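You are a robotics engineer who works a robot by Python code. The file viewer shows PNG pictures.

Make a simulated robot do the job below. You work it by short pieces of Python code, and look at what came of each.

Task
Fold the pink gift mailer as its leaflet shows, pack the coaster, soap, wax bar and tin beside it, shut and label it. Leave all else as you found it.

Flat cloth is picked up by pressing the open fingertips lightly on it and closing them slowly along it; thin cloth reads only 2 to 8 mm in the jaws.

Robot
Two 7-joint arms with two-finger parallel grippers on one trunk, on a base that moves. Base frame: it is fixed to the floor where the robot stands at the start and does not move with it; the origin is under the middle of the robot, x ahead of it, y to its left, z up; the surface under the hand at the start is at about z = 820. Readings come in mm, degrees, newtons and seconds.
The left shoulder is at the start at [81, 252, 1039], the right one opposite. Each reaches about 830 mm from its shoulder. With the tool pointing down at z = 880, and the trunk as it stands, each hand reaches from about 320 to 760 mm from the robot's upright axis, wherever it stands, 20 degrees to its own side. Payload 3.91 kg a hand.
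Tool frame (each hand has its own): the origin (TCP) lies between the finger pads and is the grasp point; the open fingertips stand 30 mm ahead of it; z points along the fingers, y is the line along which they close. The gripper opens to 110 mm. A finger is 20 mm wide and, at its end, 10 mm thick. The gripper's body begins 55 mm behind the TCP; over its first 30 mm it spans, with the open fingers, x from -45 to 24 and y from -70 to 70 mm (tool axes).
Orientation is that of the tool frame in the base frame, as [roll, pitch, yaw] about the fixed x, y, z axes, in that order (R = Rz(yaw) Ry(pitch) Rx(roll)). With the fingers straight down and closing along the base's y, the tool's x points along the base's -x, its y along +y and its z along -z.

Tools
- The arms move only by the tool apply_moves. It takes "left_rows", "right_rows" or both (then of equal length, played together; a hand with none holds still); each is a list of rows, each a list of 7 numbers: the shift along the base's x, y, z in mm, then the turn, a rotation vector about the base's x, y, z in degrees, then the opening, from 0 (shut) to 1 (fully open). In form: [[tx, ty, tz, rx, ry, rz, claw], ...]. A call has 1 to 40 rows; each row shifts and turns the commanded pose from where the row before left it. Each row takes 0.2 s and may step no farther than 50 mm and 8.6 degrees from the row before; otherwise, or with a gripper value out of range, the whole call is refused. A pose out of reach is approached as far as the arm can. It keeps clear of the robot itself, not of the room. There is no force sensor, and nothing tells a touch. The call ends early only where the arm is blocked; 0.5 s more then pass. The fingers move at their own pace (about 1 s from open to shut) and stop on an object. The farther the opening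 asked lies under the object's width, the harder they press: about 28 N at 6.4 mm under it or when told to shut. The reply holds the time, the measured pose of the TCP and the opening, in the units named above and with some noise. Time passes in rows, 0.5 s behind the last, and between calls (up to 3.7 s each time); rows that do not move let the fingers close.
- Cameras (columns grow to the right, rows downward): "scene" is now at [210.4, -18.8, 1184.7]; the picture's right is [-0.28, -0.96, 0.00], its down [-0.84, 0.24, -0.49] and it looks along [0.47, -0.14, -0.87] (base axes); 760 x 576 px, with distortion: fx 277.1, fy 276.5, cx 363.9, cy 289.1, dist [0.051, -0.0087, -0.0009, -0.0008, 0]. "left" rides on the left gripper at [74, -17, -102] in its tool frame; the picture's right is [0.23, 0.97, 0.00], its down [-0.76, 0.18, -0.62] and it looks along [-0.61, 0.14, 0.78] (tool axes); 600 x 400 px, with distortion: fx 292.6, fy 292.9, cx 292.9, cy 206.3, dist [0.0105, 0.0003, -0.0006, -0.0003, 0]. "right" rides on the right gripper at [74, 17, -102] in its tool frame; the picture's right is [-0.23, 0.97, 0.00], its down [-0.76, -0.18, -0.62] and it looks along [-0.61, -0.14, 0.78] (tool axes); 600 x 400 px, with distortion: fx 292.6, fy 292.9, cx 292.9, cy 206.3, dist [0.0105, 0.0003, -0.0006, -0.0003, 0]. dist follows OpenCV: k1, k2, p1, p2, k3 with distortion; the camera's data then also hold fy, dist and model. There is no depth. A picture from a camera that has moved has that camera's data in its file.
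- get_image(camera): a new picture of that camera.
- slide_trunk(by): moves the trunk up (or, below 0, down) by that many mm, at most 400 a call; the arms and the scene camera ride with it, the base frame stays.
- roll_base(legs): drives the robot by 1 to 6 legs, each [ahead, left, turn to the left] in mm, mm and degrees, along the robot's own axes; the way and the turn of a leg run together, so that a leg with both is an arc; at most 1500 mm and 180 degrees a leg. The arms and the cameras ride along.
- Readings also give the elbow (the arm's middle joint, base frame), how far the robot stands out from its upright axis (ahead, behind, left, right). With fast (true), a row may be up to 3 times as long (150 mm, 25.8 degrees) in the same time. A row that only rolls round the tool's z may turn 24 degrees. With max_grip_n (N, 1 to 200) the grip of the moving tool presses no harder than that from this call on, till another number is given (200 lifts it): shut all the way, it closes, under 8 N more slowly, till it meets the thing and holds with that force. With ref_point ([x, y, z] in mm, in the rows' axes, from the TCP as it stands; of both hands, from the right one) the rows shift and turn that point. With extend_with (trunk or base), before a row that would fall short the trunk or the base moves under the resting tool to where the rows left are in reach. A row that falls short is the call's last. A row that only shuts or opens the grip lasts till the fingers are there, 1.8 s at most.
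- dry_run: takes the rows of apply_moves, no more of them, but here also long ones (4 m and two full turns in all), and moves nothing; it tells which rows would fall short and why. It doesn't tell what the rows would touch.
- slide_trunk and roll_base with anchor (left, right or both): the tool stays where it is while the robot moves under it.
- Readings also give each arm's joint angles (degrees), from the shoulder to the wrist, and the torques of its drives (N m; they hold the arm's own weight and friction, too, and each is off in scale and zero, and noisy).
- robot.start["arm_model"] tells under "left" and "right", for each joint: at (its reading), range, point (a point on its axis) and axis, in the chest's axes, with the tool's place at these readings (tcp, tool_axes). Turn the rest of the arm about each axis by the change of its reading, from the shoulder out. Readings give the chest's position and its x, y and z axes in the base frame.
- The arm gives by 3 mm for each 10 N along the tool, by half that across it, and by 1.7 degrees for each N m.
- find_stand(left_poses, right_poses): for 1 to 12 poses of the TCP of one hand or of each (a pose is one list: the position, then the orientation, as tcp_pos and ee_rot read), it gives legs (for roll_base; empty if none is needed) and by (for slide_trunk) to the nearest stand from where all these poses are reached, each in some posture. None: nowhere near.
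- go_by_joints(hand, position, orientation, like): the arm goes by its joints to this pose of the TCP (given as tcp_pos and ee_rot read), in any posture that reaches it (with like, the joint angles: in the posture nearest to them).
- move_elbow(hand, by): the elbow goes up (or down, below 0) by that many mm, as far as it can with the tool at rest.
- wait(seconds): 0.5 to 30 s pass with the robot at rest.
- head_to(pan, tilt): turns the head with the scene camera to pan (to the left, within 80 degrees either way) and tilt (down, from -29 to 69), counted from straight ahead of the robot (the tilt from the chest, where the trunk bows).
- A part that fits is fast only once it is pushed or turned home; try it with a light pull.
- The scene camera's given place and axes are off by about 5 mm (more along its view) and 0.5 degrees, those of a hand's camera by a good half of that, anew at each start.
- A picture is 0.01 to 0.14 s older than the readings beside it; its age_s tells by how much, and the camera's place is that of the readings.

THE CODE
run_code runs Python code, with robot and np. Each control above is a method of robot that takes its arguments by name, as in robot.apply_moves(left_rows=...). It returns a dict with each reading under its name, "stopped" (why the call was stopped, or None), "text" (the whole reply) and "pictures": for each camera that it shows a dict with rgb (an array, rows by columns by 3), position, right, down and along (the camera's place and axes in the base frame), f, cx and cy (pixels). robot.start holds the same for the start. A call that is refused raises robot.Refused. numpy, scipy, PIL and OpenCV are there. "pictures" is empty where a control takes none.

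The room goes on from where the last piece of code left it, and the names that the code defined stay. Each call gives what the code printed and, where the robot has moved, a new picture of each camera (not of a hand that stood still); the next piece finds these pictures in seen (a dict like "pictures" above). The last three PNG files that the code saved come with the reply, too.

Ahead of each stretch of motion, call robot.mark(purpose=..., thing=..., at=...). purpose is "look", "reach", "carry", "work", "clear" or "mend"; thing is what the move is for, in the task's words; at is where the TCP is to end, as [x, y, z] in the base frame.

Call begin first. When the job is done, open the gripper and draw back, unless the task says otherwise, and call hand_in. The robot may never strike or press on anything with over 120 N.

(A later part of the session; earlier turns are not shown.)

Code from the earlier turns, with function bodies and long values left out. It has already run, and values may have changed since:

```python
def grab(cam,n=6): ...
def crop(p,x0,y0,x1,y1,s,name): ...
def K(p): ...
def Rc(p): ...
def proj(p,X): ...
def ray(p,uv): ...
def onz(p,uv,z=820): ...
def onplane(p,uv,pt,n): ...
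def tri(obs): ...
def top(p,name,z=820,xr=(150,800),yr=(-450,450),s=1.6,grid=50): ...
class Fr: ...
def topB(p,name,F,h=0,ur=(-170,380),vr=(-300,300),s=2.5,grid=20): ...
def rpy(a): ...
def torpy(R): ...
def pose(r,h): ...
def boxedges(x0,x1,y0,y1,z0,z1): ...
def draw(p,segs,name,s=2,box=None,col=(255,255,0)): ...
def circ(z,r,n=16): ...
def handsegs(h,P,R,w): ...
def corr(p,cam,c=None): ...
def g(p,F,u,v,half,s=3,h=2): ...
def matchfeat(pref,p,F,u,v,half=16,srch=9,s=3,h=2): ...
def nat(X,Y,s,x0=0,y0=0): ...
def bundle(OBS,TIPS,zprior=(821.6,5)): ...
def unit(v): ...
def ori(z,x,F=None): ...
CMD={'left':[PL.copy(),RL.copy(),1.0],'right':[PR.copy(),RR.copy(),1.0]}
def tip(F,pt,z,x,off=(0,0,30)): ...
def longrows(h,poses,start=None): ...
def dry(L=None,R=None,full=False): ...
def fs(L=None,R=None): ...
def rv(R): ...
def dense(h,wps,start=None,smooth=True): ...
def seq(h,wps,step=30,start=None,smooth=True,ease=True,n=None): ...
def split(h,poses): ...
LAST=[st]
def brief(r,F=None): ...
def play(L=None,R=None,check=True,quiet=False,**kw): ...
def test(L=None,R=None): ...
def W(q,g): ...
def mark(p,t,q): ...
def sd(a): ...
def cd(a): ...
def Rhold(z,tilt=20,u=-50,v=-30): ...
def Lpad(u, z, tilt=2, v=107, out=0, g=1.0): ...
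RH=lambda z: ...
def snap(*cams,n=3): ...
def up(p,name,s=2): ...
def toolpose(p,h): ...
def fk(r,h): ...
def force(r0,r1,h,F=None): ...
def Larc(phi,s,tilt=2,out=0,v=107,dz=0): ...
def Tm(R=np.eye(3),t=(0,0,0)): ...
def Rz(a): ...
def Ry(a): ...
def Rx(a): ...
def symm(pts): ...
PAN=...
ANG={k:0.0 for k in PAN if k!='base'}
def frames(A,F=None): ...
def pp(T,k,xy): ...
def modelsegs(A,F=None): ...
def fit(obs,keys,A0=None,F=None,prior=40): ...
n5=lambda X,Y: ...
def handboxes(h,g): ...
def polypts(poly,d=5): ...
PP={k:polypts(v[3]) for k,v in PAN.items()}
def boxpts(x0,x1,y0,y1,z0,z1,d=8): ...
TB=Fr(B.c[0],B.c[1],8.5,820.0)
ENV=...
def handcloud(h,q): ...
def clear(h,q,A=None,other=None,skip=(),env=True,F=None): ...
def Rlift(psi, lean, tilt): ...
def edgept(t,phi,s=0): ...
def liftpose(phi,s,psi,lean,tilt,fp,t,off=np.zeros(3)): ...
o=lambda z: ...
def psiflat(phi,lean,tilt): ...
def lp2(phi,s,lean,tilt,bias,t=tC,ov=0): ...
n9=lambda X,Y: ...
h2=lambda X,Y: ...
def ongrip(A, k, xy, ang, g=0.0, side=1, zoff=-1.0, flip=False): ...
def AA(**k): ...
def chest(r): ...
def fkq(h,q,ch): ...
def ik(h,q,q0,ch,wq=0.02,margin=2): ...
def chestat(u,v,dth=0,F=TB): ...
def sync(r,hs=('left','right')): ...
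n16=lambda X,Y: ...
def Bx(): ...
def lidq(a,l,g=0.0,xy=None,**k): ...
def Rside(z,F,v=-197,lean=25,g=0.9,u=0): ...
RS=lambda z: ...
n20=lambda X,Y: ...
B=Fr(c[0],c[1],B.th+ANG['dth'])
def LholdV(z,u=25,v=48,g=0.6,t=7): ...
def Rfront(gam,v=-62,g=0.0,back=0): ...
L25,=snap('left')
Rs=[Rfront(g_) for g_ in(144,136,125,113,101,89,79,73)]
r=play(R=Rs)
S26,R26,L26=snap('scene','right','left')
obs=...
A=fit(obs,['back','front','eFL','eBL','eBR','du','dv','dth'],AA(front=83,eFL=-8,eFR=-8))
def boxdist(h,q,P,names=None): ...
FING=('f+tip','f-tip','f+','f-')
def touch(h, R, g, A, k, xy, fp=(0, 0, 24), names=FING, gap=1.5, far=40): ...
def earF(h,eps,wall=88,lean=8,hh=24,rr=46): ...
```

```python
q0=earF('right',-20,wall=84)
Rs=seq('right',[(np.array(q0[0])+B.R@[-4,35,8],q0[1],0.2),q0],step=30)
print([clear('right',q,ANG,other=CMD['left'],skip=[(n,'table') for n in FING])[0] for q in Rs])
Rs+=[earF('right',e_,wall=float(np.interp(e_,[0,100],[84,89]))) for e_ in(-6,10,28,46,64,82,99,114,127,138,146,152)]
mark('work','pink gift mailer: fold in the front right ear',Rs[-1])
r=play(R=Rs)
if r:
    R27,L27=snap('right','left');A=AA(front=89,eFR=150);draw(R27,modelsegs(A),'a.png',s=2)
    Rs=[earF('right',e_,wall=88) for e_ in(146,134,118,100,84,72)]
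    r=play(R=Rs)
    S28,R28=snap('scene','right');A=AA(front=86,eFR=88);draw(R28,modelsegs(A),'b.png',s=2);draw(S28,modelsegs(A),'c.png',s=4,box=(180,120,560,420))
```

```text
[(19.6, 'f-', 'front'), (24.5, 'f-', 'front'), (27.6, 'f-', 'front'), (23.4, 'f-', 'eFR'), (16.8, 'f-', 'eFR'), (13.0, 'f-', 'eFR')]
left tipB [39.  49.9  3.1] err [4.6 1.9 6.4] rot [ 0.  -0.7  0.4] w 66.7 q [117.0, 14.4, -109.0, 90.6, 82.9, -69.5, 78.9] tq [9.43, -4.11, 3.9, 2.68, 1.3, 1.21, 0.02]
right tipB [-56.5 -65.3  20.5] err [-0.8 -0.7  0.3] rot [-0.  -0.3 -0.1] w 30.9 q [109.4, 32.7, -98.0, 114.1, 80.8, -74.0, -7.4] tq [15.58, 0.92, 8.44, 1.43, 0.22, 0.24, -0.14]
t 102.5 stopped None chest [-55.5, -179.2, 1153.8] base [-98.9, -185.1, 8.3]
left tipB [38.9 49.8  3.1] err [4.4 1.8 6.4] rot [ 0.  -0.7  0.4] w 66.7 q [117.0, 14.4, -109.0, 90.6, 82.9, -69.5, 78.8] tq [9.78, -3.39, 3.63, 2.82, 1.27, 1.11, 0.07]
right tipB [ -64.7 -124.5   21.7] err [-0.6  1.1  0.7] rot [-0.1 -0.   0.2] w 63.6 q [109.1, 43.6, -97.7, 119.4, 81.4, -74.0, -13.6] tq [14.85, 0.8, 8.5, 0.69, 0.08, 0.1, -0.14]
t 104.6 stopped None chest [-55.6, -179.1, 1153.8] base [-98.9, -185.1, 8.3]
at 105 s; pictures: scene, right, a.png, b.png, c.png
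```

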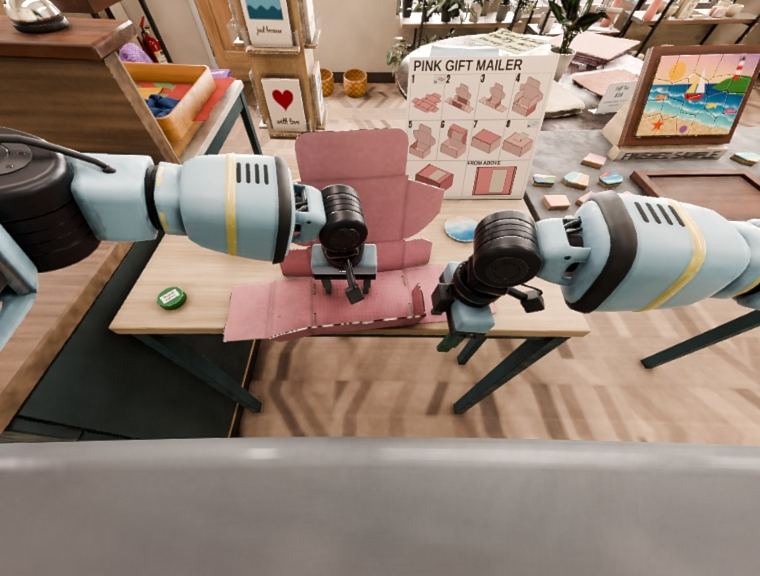

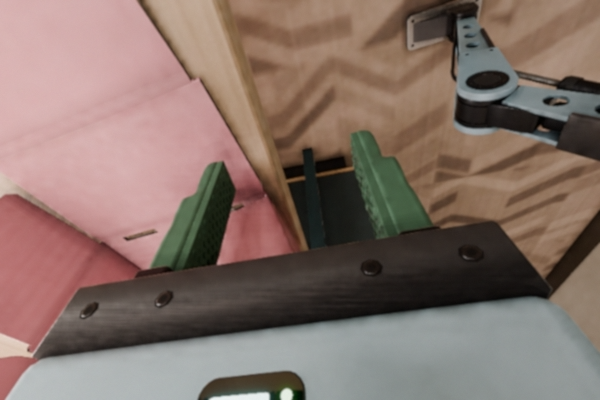

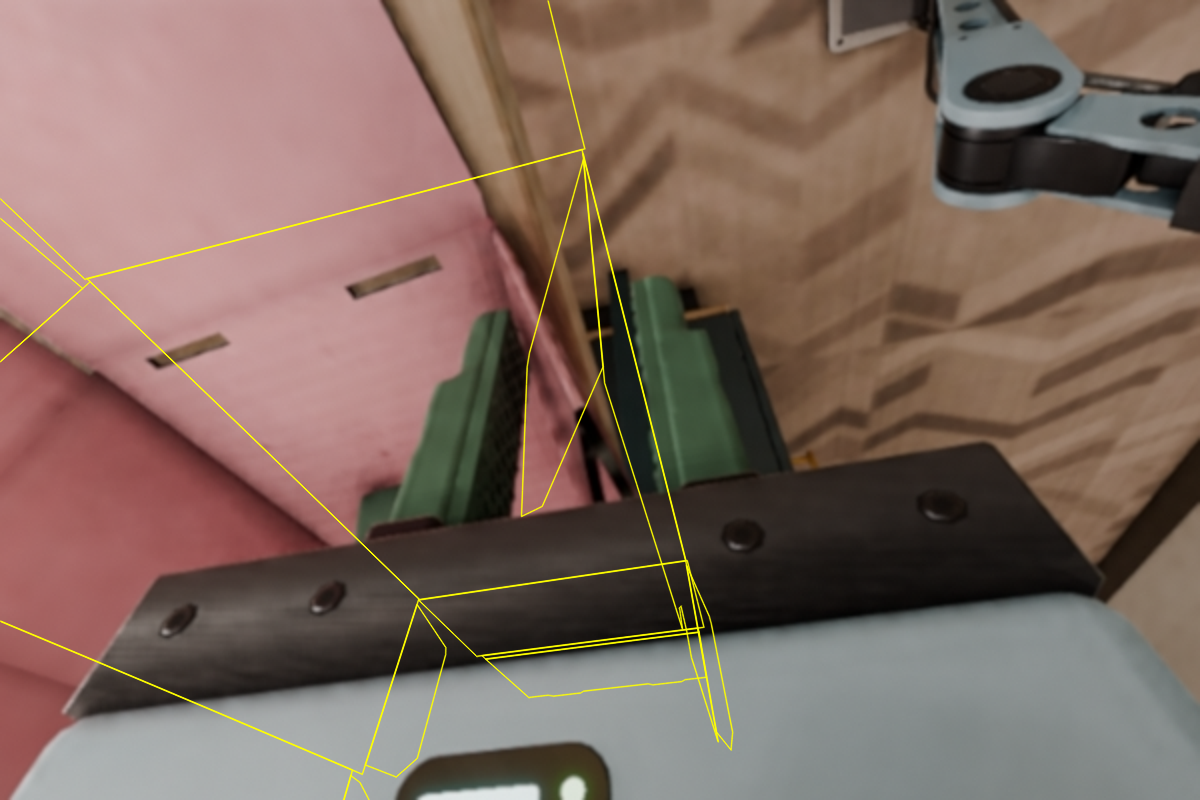

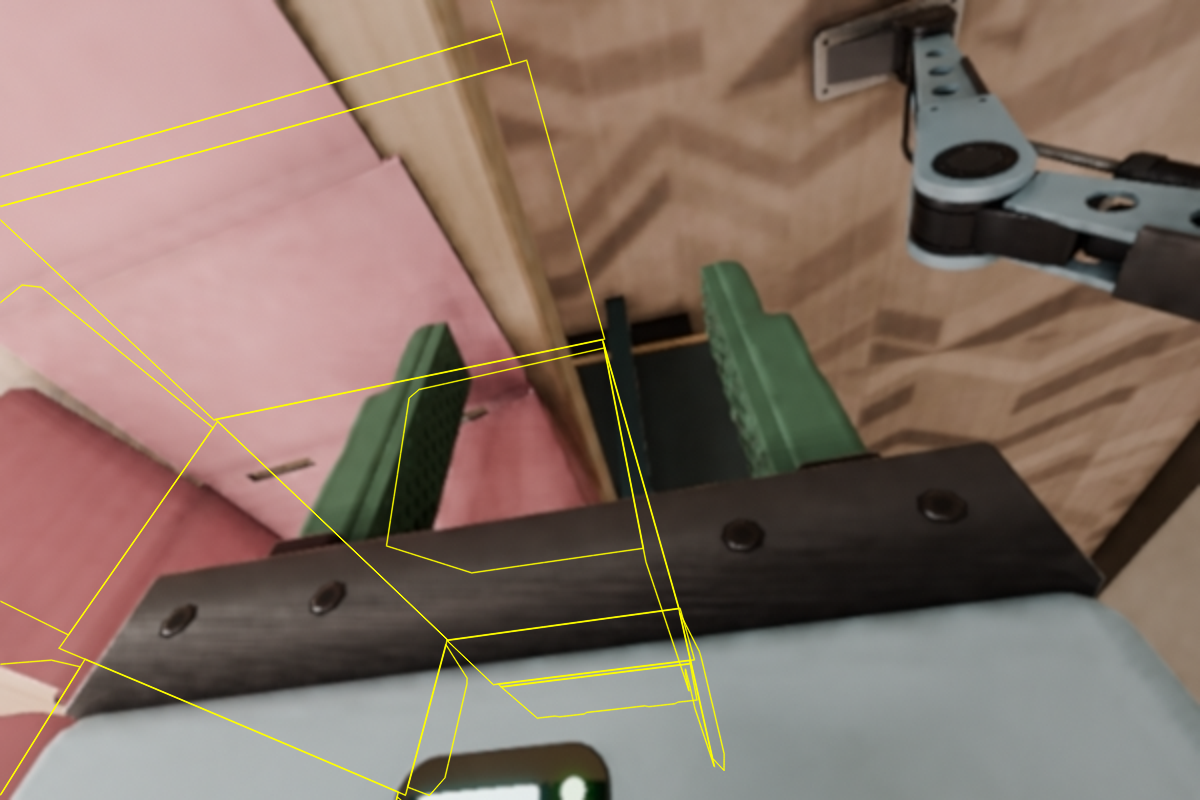

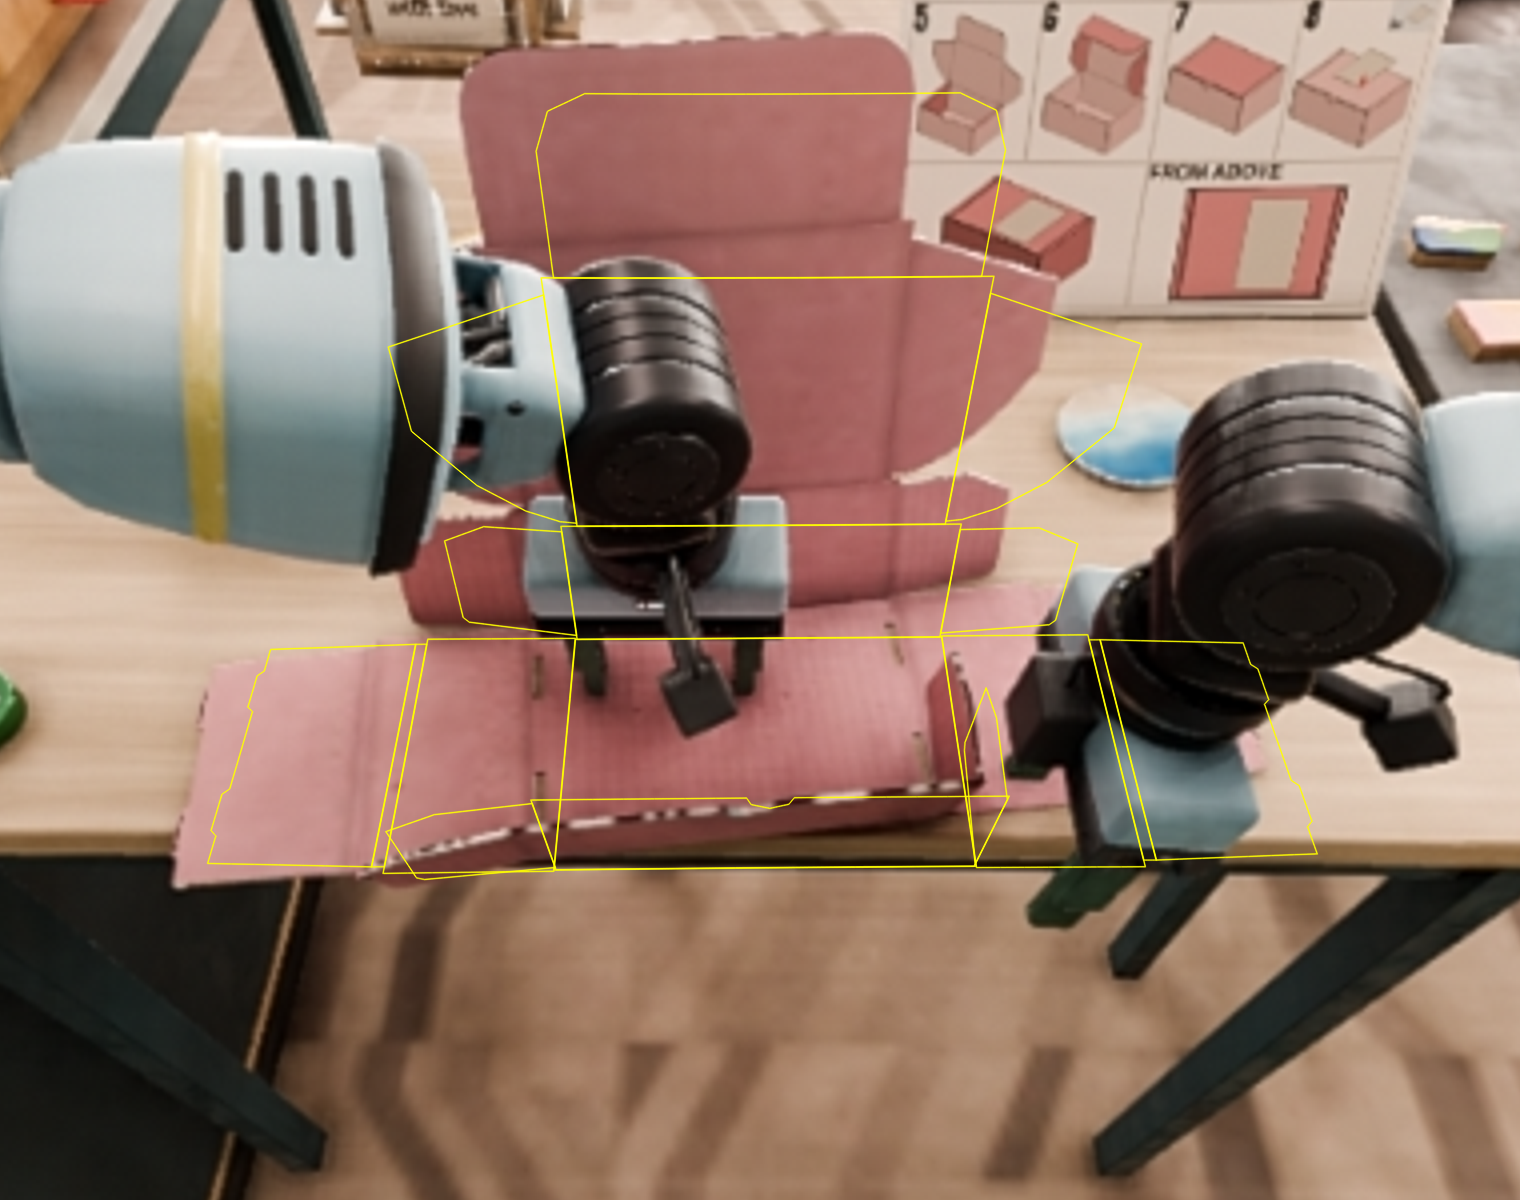

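```python
L28,=snap('left')
obs=[(S28,'back',(78.5,-100),n20(906,481)),(S28,'lid',(133,-92),n20(912,219)),(S28,'wR',(69,101),n20(1057,281)),(S28,'eBR',(64,60),n20(1010,490)),(S28,'iL',(77,63.5),n20(173,887)),(S28,'iL',(77,-63.5),n20(213,666)),(S28,'base',(36.5,-96),n20(894,643)),(S28,'base',(-36.5,-96),n20(923,757)),(S28,'base',(36.5,96),n20(539,677)),(S28,'front',(78.5,100),n20(979,784)),(S28,'eFR',(64,-60),n20(954,654)),(S28,'front',(78.5,-100),n20(508,832)),(S28,'eFL',(64,60),n20(368,872)),
(R28,'base',(36.5,-96),h2(281,470)),(R28,'back',(0,-100),h2(205,486)),(R28,'front',(0,100),h2(531,389)),(R28,'oR',(80.5,-70),h2(397,156)),(R28,'eBR',(64,6),h2(15,391))]
A=fit(obs,['back','front','eFL','eFR','eBR','du','dv','dth'],AA(front=83,eFR=90,du=17,dv=24,dth=6));ANG.update(A)
draw(S28,modelsegs(A),'a.png',s=5,box=(210,120,520,380));draw(L28,modelsegs(A),'b.png',s=2);up(L27,'c.png')
```

```text
{'back': 78.0, 'front': 71.4, 'eFL': -6.2, 'eFR': 86.5, 'eBR': -6.7, 'du': 18.7, 'dv': 19.8, 'dth': 7.0} res [[-2.6, -0.2], [-1.6, 1.5], [-2.1, 0.8], [-0.9, 0.5], [0.7, -0.1], [0.9, 0.5], [-1.2, 0.6], [-1.3, 0.4], [-0.4, 0.5], [0.3, -0.3], [-0.0, -0.0], [-0.2, 0.2], [-1.6, 0.1], [0.0, -2.1], [-0.4, -3.2], [-0.4, -1.6], [-0.0, 2.2], [-0.4, -3.4]]
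at 105 s; pictures: a.png, b.png, c.png
```

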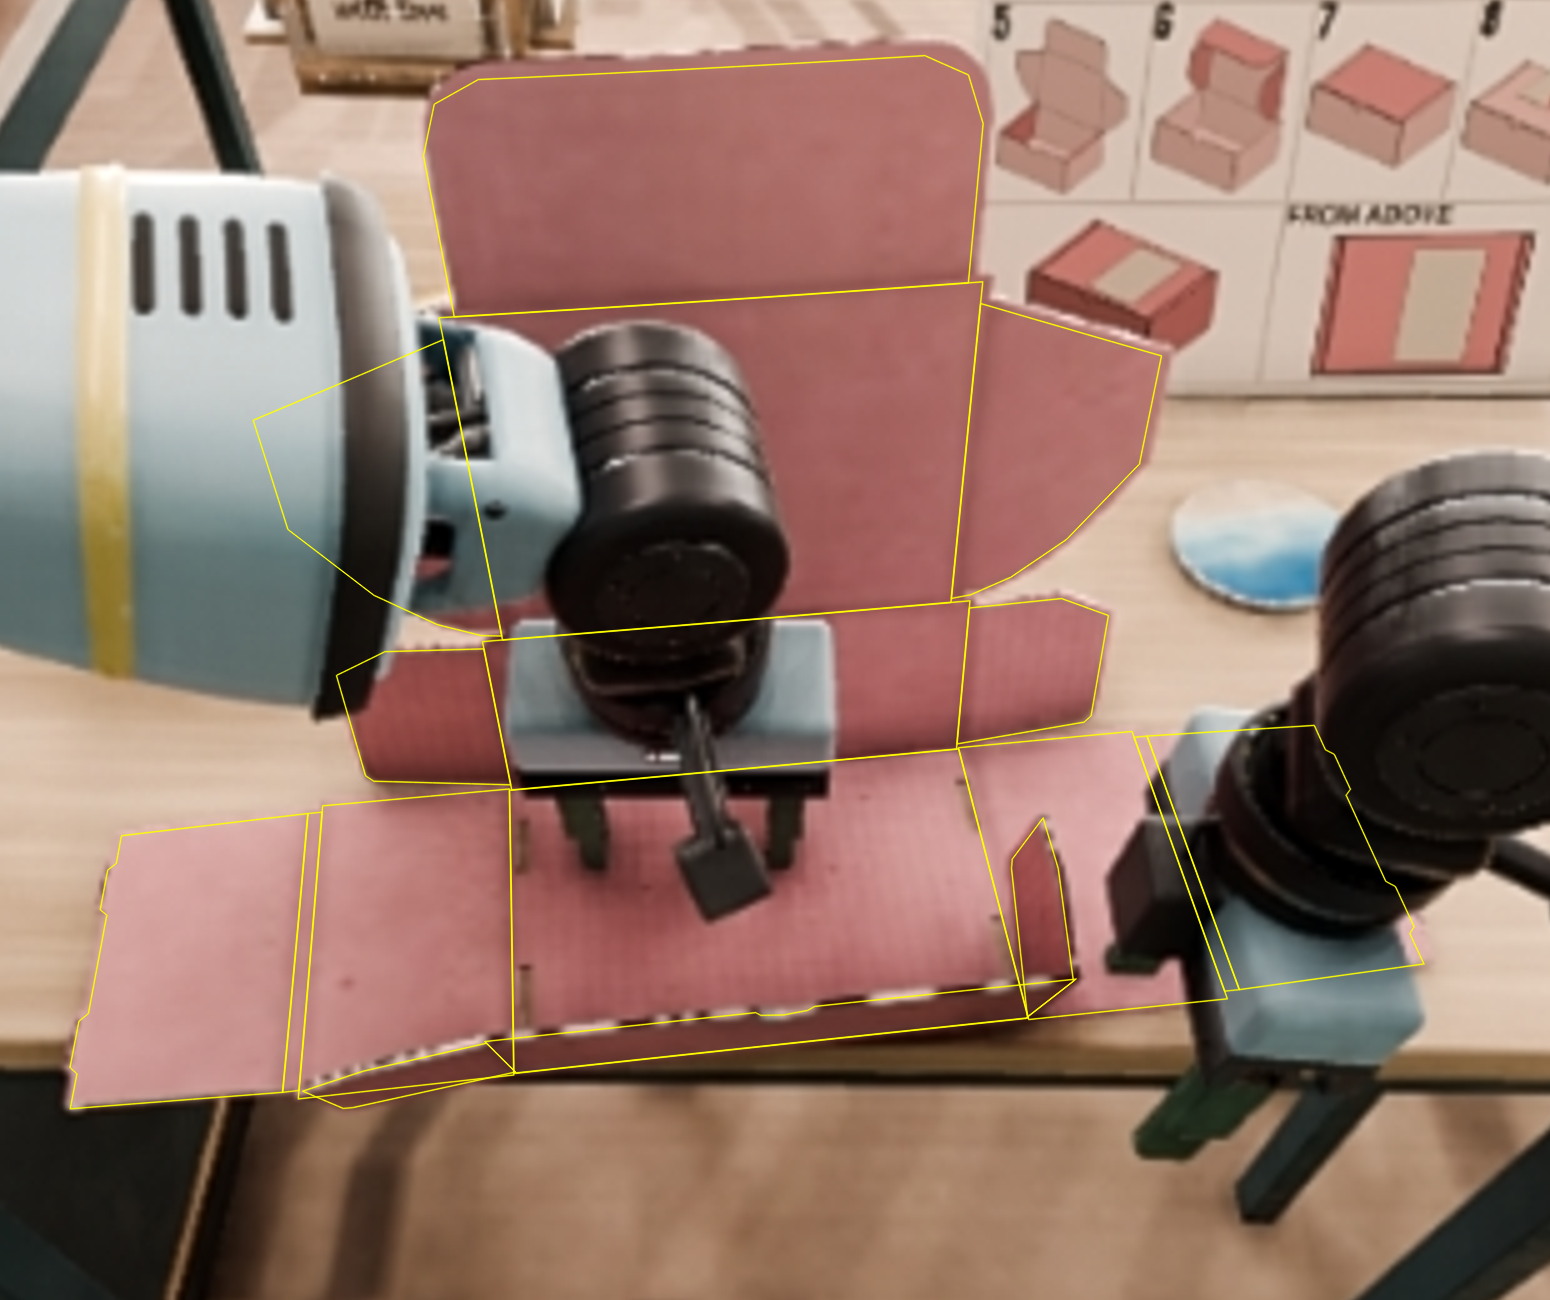

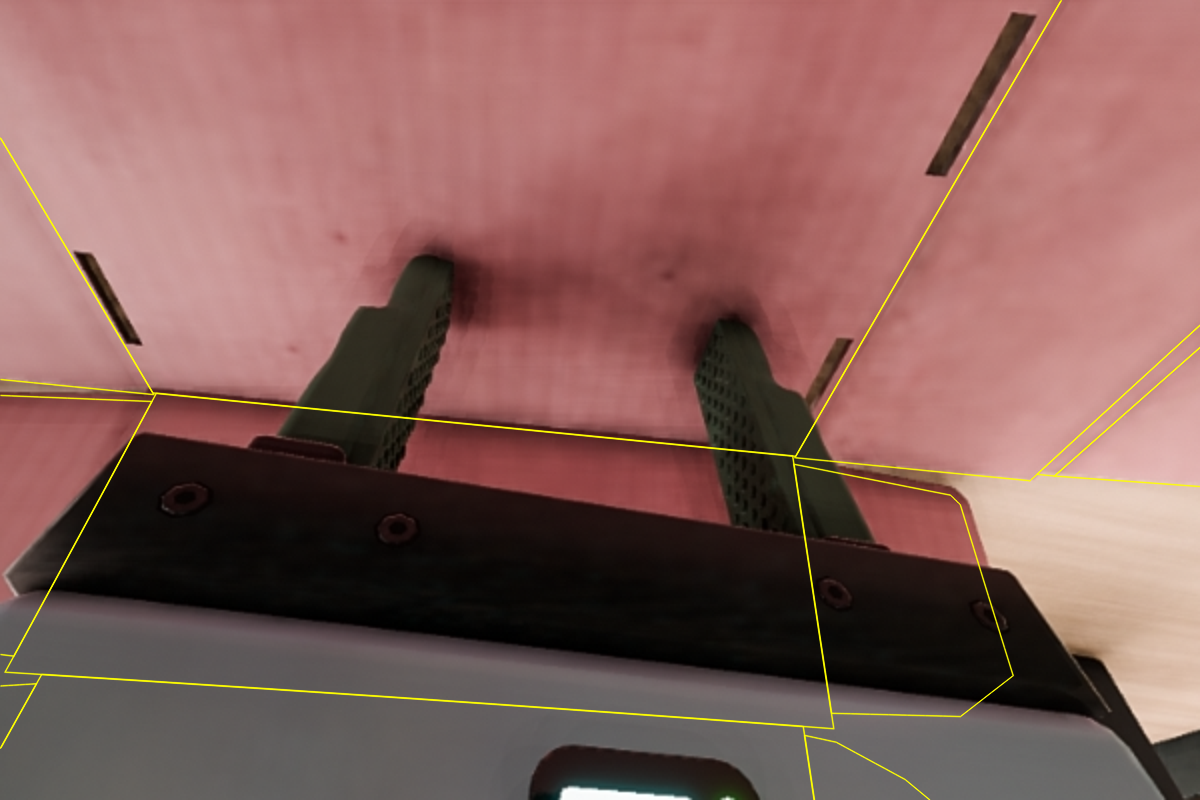

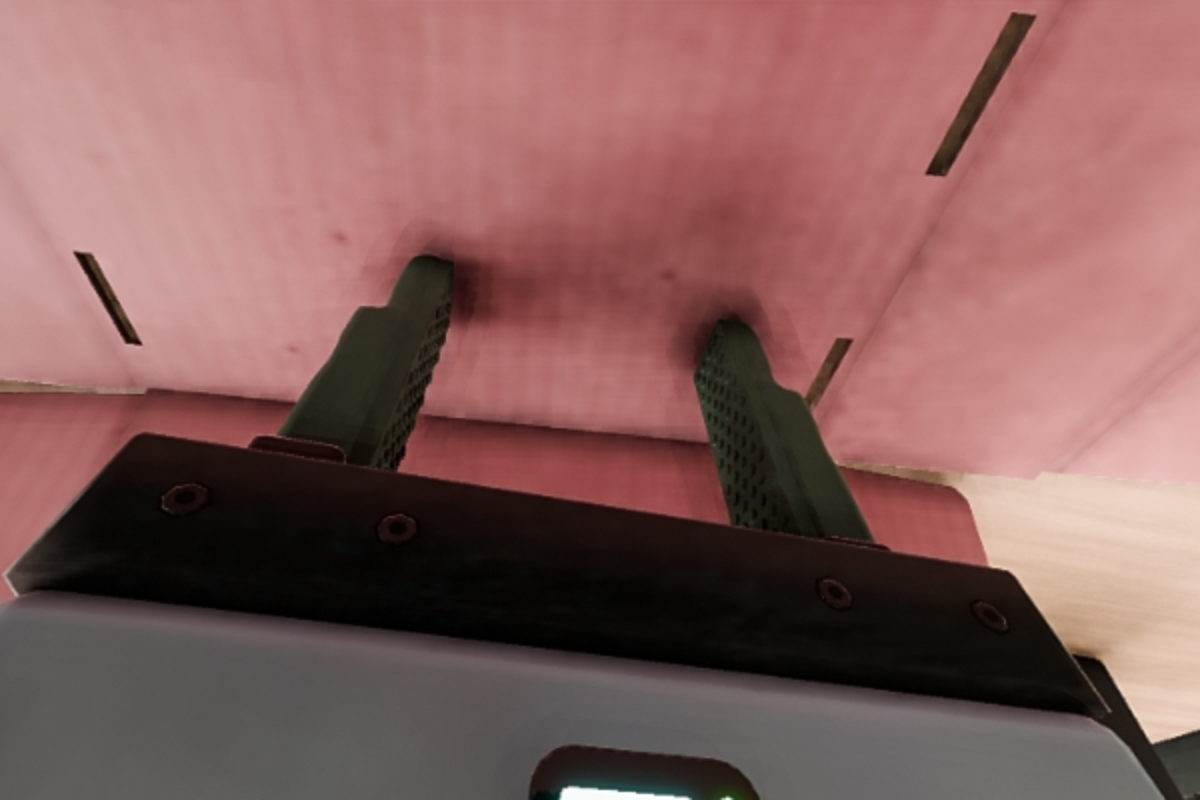

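```python
def rebase():
    global B
    c=B.w([ANG['du'],ANG['dv'],0]);B=Fr(c[0],c[1],B.th+ANG['dth']);ANG.update(du=0,dv=0,dth=0);print('B',np.round(TB.l(B.c),1),round(B.th-TB.th,1))
rebase()
import itertools,time
def Rear(h,e,a,rho):
    s=-1 if h=='right' else 1
    back=np.array([-sd(a)*cd(e),s*cd(a)*cd(e),sd(e)])   # from tip to wrist; a>0: hand comes from the front
    R=ori(-back,(0,0,-1),B)
    return R@Rz(rho*s)
def scoreq(h,q,A,k,other):
    T=frames(A);sc=[]
    pts=np.vstack([pp(T,n,PP[n]) for n in PAN if n!=k and n[0] in 'wletbf' and n!='base']+[ENV['disp'],ENV['label'],other])
    d=boxdist(h,q,pts);sc+=[v if n not in FING else v*2 for n,v in d.items()]
    d=boxdist(h,q,pp(T,k,PP[k]));sc+=[v for n,v in d.items() if n not in FING]+[ (d[n]-1.5)*3+6 for n in('f+','f-')]
    for n,b in handboxes(h,q[2]).items():
        zc=(np.array([[x,y,z] for x in b[:2] for y in b[2:4] for z in b[4:]])@q[1].T+q[0])[:,2].min()-822.5
        sc.append(zc if n not in FING else zc*2.5)
    return min(sc)
def earB(h,eps,e,a,rho,wall,hh=20,rr=49):
    s=-1 if h=='right' else 1;k='eBR' if h=='right' else 'eBL'
    A=AA(back=wall,**{k:eps})
    return touch(h,Rear(h,e,a,rho),0.0,A,k,(rr,-s*hh),fp=(0,0,26)),A,k
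t0=time.time();oc=handcloud('left',CMD['left'])
for eps in(-8,30,70,110,152):
    res=[]
    for e,a,rho in itertools.product((45,55,65),(-20,0,20,40,60),(-45,0,45)):
        q,A,k=earB('right',eps,e,a,rho,80);res.append((round(scoreq('right',q,A,k,oc),1),e,a,rho))
    print(eps,sorted(res)[::-1][:9])
print(time.time()-t0)
```

```text
B [-25.1   2.3   0. ] 6.9
-8 [(6.1, 55, -20, 45), (6.1, 45, 0, 0), (6.0, 55, 0, 0), (6.0, 55, -20, 0), (6.0, 45, -20, 0), (np.float64(5.6), 45, -20, 45), (4.4, 55, 20, 0), (np.float64(4.4), 55, 0, 45), (4.3, 55, -20, -45)]
30 [(19.9, 45, -20, 0), (18.2, 45, -20, -45), (13.0, 45, 0, -45), (9.3, 45, 20, 45), (6.9, 45, 0, 0), (6.4, 45, 0, 45), (6.1, 65, 60, 45), (6.1, 65, 60, 0), (6.1, 65, 40, -45)]
70 [(32.6, 45, 0, -45), (np.float64(32.2), 45, 40, 45), (30.8, 45, 20, 0), (29.2, 45, 20, -45), (25.3, 45, 0, 0), (24.6, 55, 40, 45), (24.4, 45, 20, 45), (21.2, 45, 40, -45), (20.6, 55, 0, -45)]
110 [(25.8, 55, 20, -45), (24.2, 45, 20, -45), (20.7, 65, 20, -45), (18.7, 45, 20, 0), (18.3, 45, 0, -45), (17.6, 55, 40, -45), (17.0, 65, 40, -45), (16.6, 45, 20, 45), (12.6, 45, 40, 45)]
152 [(15.4, 45, 20, -45), (6.6, 55, 40, 0), (6.4, 55, 20, -45), (1.4, 55, 60, 45), (-0.5, 65, 60, 45), (-0.7, 55, 40, -45), (-0.7, 45, 20, 45), (-1.0, 65, 40, 0), (-2.5, 45, 0, -45)]
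2.0543737411499023
at 105 s; pictures: none, as the robot has not moved
```

```python
print(B.l(CMD['left'][0]))
for eps in(-8,15,40,70,100,130,152):
    res=[]
    for e,a,rho in itertools.product((36,41,46),(-30,-20,-10,0,10,20,30),(-45,-30,-15,0)):
        q,A,k=earB('right',eps,e,a,rho,80);res.append((round(float(scoreq('right',q,A,k,oc)),1),e,a,rho))
    print(eps,sorted(res)[::-1][:10])
```

```text
[15.18072046 26.56814264 26.39758251]
-8 [(6.1, 46, 10, 0), (6.1, 46, -30, 0), (6.1, 46, -30, -15), (6.1, 41, 10, 0), (6.0, 46, 0, 0), (6.0, 46, -10, 0), (6.0, 46, -10, -15), (6.0, 46, -20, 0), (6.0, 46, -20, -15), (6.0, 46, -30, -30)]
15 [(16.1, 46, -30, -15), (15.8, 46, -30, -30), (15.5, 46, -30, -45), (15.0, 41, -30, -15), (14.6, 46, -30, 0), (14.6, 41, -30, -30), (13.9, 41, -30, -45), (13.8, 41, -30, 0), (13.5, 41, -20, -45), (13.1, 41, -20, 0)]
40 [(24.0, 41, -10, -30), (23.5, 41, -20, -30), (23.3, 41, -10, -45), (23.3, 41, -20, -45), (22.4, 46, -10, -45), (22.2, 41, -30, -30), (21.4, 41, 0, -45), (21.3, 46, -10, -15), (21.1, 46, -10, 0), (20.6, 46, -20, -30)]
70 [(33.0, 46, 10, 0), (32.7, 46, 10, -30), (31.5, 46, 0, -45), (30.8, 46, 10, -45), (30.1, 41, 20, -45), (30.1, 41, 10, -45), (30.1, 41, 0, -45), (29.9, 46, 10, -15), (29.6, 46, 20, 0), (28.9, 41, 20, -30)]
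100 [(33.7, 46, 10, -45), (32.8, 46, 10, -30), (31.6, 41, 10, -45), (30.4, 41, 10, -30), (30.3, 46, 10, -15), (28.7, 46, 20, -45), (28.5, 41, 20, -45), (28.1, 41, 20, -30), (27.0, 41, 0, -45), (26.7, 46, 20, -15)]
130 [(21.1, 36, 10, -45), (20.7, 41, 10, -45), (20.5, 46, 10, -45), (18.7, 41, 10, -15), (16.9, 36, 10, -30), (16.8, 36, 0, -30), (16.5, 41, 10, -30), (15.9, 46, 10, -30), (15.5, 46, 20, -45), (15.0, 36, 0, -45)]
152 [(16.5, 46, 20, -45), (12.7, 36, 10, -45), (12.0, 41, 10, -45), (11.4, 41, 20, -45), (11.3, 46, 10, -45), (7.7, 46, 30, -30), (7.7, 41, 10, -30), (7.6, 36, 10, -15), (7.4, 46, 20, -30), (6.9, 46, 10, -30)]
at 105 s; pictures: none, as the robot has not moved
```

```python
ENV['coaster']=TB.w([(185+rr*cd(a),-251+rr*sd(a),10) for rr in(0,15,30,46) for a in range(0,360,12)])
def earBp(h,eps,wall=79):
    a=np.interp(eps,[-8,15,40,70,100,130,152],[-25,-25,-13,1,10,12,18]);rho=np.interp(eps,[-8,100,140],[-20,-35,-45])
    return earB(h,eps,44,a,rho,wall)[0]
SK=[(n,'table') for n in FING]
q0=earBp('right',-17)
w1=(B.w((-15,-195,52))-Rear('right',62,5,-10)@[0,0,30],Rear('right',62,5,-10),0.2)
w2=(B.w((92,-192,34))-q0[1]@[0,0,30],q0[1],0.0)
Rs=seq('right',[w1,w2,q0],step=36)
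print([clear('right',q,ANG,other=CMD['left'],skip=SK)[0] for q in Rs])
R2s=[earBp('right',e_) for e_ in(-6,8,24,40,56,72,86)]
print([clear('right',q,AA(eBR=e_),other=CMD['left'],skip=SK+['eBR'])[0] for q,e_ in zip(R2s,(-6,8,24,40,56,72,86))])
qL=(CMD['left'][0]+TB.R@[3,1.5,-1.5],CMD['left'][1],CMD['left'][2])
mark('reach','pink gift mailer: back right ear',q0)
r=play(R=Rs,L=[qL])
if r:
    R29,=snap('right');draw(R29,modelsegs(ANG),'a.png',s=2)
    mark('work','pink gift mailer: fold in the back right ear',R2s[-1])
    r=play(R=R2s)
    S30,R30=snap('scene','right');A=AA(eBR=86);draw(R30,modelsegs(A),'b.png',s=2);draw(S30,modelsegs(A),'c.png',s=5,box=(210,120,520,380))
```

```text
[(22.6, 'f-tip', 'oR'), (31.2, 'f-tip', 'oR'), (39.8, 'f-tip', 'iR'), (44.0, 'f-tip', 'iR'), (42.7, 'f-tip', 'iR'), (38.5, 'f-tip', 'iR'), (30.4, 'f-tip', 'eBR'), (25.7, 'f+tip', 'eBR'), (10.2, 'f+tip', 'eBR'), (7.3, 'f+', 'eBR'), (12.0, 'f+', 'eBR')]
[(14.4, 'cam', 'coaster'), (10.7, 'f+tip', 'oR'), (9.2, 'f-tip', 'oR'), (11.3, 'f-tip', 'oR'), (13.5, 'f-tip', 'oR'), (15.3, 'f-tip', 'oR'), (16.1, 'f-tip', 'oR')]
NOT RUN: right hand would fall short: row 9 (row 9: the arm is stretched; short by 21.0 mm and 3.0 degrees; the last pose is in reach with the trunk moved by -50.0 mm; with extend_with the robot looks for a place from which the rows are in reach)
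at 105 s; pictures: scene
```

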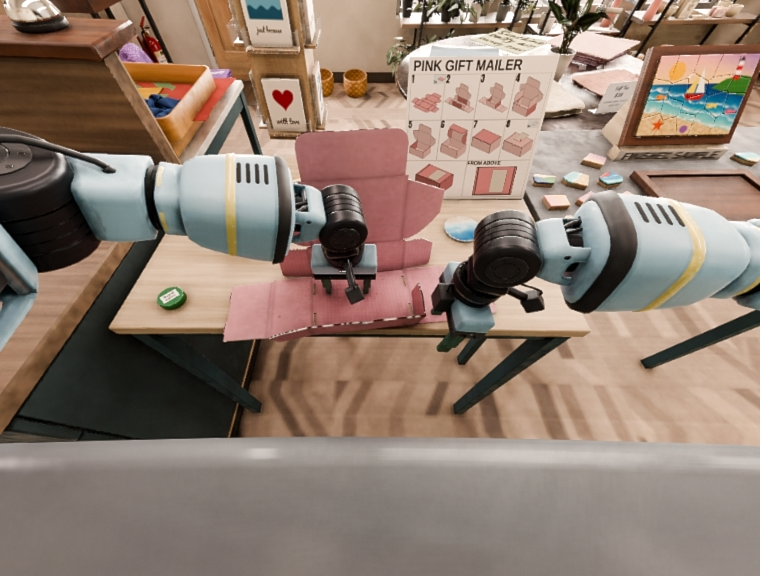

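```python
def earBp(h,eps,wall=79):
    a=np.interp(eps,[-17,-8,15,40,70,100,130,152],[-5,-7,-12,-10,1,10,12,18]);rho=np.interp(eps,[-8,40,100,140],[-5,-25,-35,-45])
    return earB(h,eps,44,a,rho,wall,hh=22)[0]
q0=earBp('right',-15)
w2=(B.w((94,-188,32))-q0[1]@[0,0,30],q0[1],0.0)
Rs=seq('right',[w1,w2,q0],step=36)
print([clear('right',q,ANG,other=CMD['left'],skip=SK)[0] for q in Rs])
ES=(-6,8,24,40,56,72,86)
R2s=[earBp('right',e_) for e_ in ES]
print([clear('right',q,AA(eBR=e_),other=CMD['left'],skip=SK+['eBR'])[0] for q,e_ in zip(R2s,ES)])
print([clear('right',q,AA(eBR=e_),other=CMD['left'],skip=SK)[0] for q,e_ in zip(R2s,ES)])
test(R=Rs+R2s+[earBp('right',e_) for e_ in(100,115,130,142,152)])
```

```text
[(23.1, 'f-tip', 'oR'), (32.1, 'f-tip', 'oR'), (40.4, 'f-tip', 'iR'), (44.0, 'f-tip', 'iR'), (42.2, 'f-tip', 'iR'), (33.1, 'f-tip', 'eBR'), (23.4, 'f+tip', 'eBR'), (8.3, 'f+tip', 'eBR'), (6.1, 'f+', 'eBR'), (9.4, 'f+', 'eBR')]
[(20.7, 'f+tip', 'oR'), (11.5, 'f+tip', 'oR'), (11.7, 'f-tip', 'oR'), (13.4, 'f-tip', 'oR'), (15.6, 'f-tip', 'oR'), (17.3, 'f-tip', 'oR'), (18.1, 'f-tip', 'oR')]
[(0.6, 'f+', 'eBR'), (0.7, 'f+', 'eBR'), (1.3, 'f+tip', 'eBR'), (1.0, 'f+tip', 'eBR'), (1.1, 'f+tip', 'eBR'), (1.2, 'f+tip', 'eBR'), (1.2, 'f+tip', 'eBR')]
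22 every row is in reach
at 105 s; pictures: scene
```

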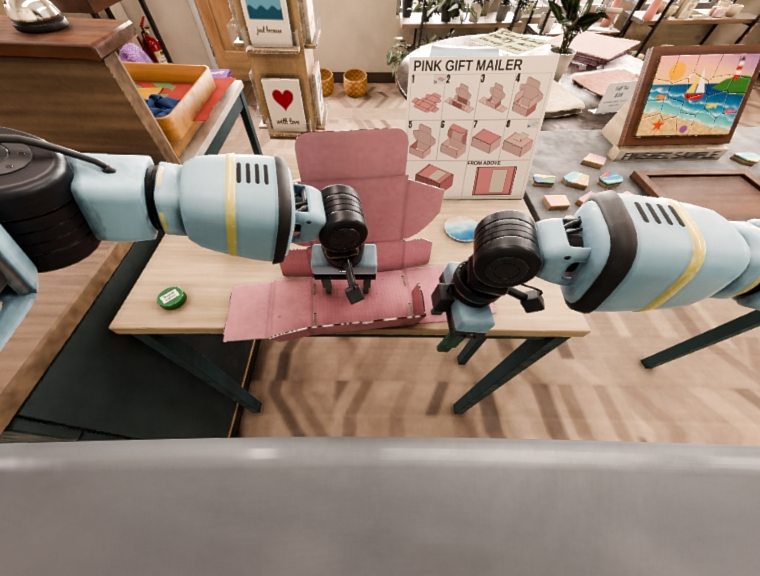

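```python
w2=(B.w((99,-190,32))-q0[1]@[0,0,30],q0[1],0.0)
Rs=seq('right',[w1,w2,q0],step=36)
mark('reach','pink gift mailer: back right ear',q0)
r=play(R=Rs,L=[qL])
if r:
    R29,=snap('right');draw(R29,modelsegs(ANG),'a.png',s=2)
    mark('work','pink gift mailer: fold in the back right ear',R2s[3])
    r=play(R=R2s[:4])
    S30,R30=snap('scene','right');A=AA(eBR=40);draw(R30,modelsegs(A),'b.png',s=2);draw(S30,modelsegs(A),'c.png',s=5,box=(210,120,520,380))
```

```text
left tipB [23.9 27.3  3. ] err [1.8 0.  7.9] rot [-0.  -0.3  0.4] w 66.7 q [116.7, 14.3, -109.0, 89.8, 83.4, -69.6, 78.1] tq [10.66, -2.36, 2.61, 0.72, 0.14, 1.21, 0.0]
right tipB [ 109.5 -136.8   12.8] err [-0.8  1.  -0.4] rot [-0.1 -0.2  0.4] w 0.1 q [97.0, 21.3, -78.1, 41.2, 121.5, -78.1, -87.8] tq [21.7, 1.44, 6.49, 1.49, 0.64, -0.02, -0.1]
t 107.8 stopped None chest [-57.0, -180.7, 1154.6] base [-98.9, -185.1, 8.3]
left tipB [24.  27.2  3. ] err [ 1.9 -0.   7.9] rot [-0.  -0.3  0.4] w 66.7 q [116.8, 14.3, -108.9, 89.9, 83.5, -69.6, 78.1] tq [10.65, -2.39, 3.32, 0.79, 0.07, 1.29, -0.02]
right tipB [  53.  -144.3   23.3] err [ 0.2 -0.5 -1. ] rot [-0.2  0.1 -0.4] w 0.1 q [97.3, 33.6, -82.7, 64.0, 124.1, -73.3, -62.4] tq [19.48, 2.02, 8.43, 2.13, 0.91, -0.25, -0.13]
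t 109.1 stopped None chest [-56.7, -180.7, 1154.2] base [-98.9, -185.1, 8.3]
at 109 s; pictures: scene, right, a.png, b.png, c.png
```

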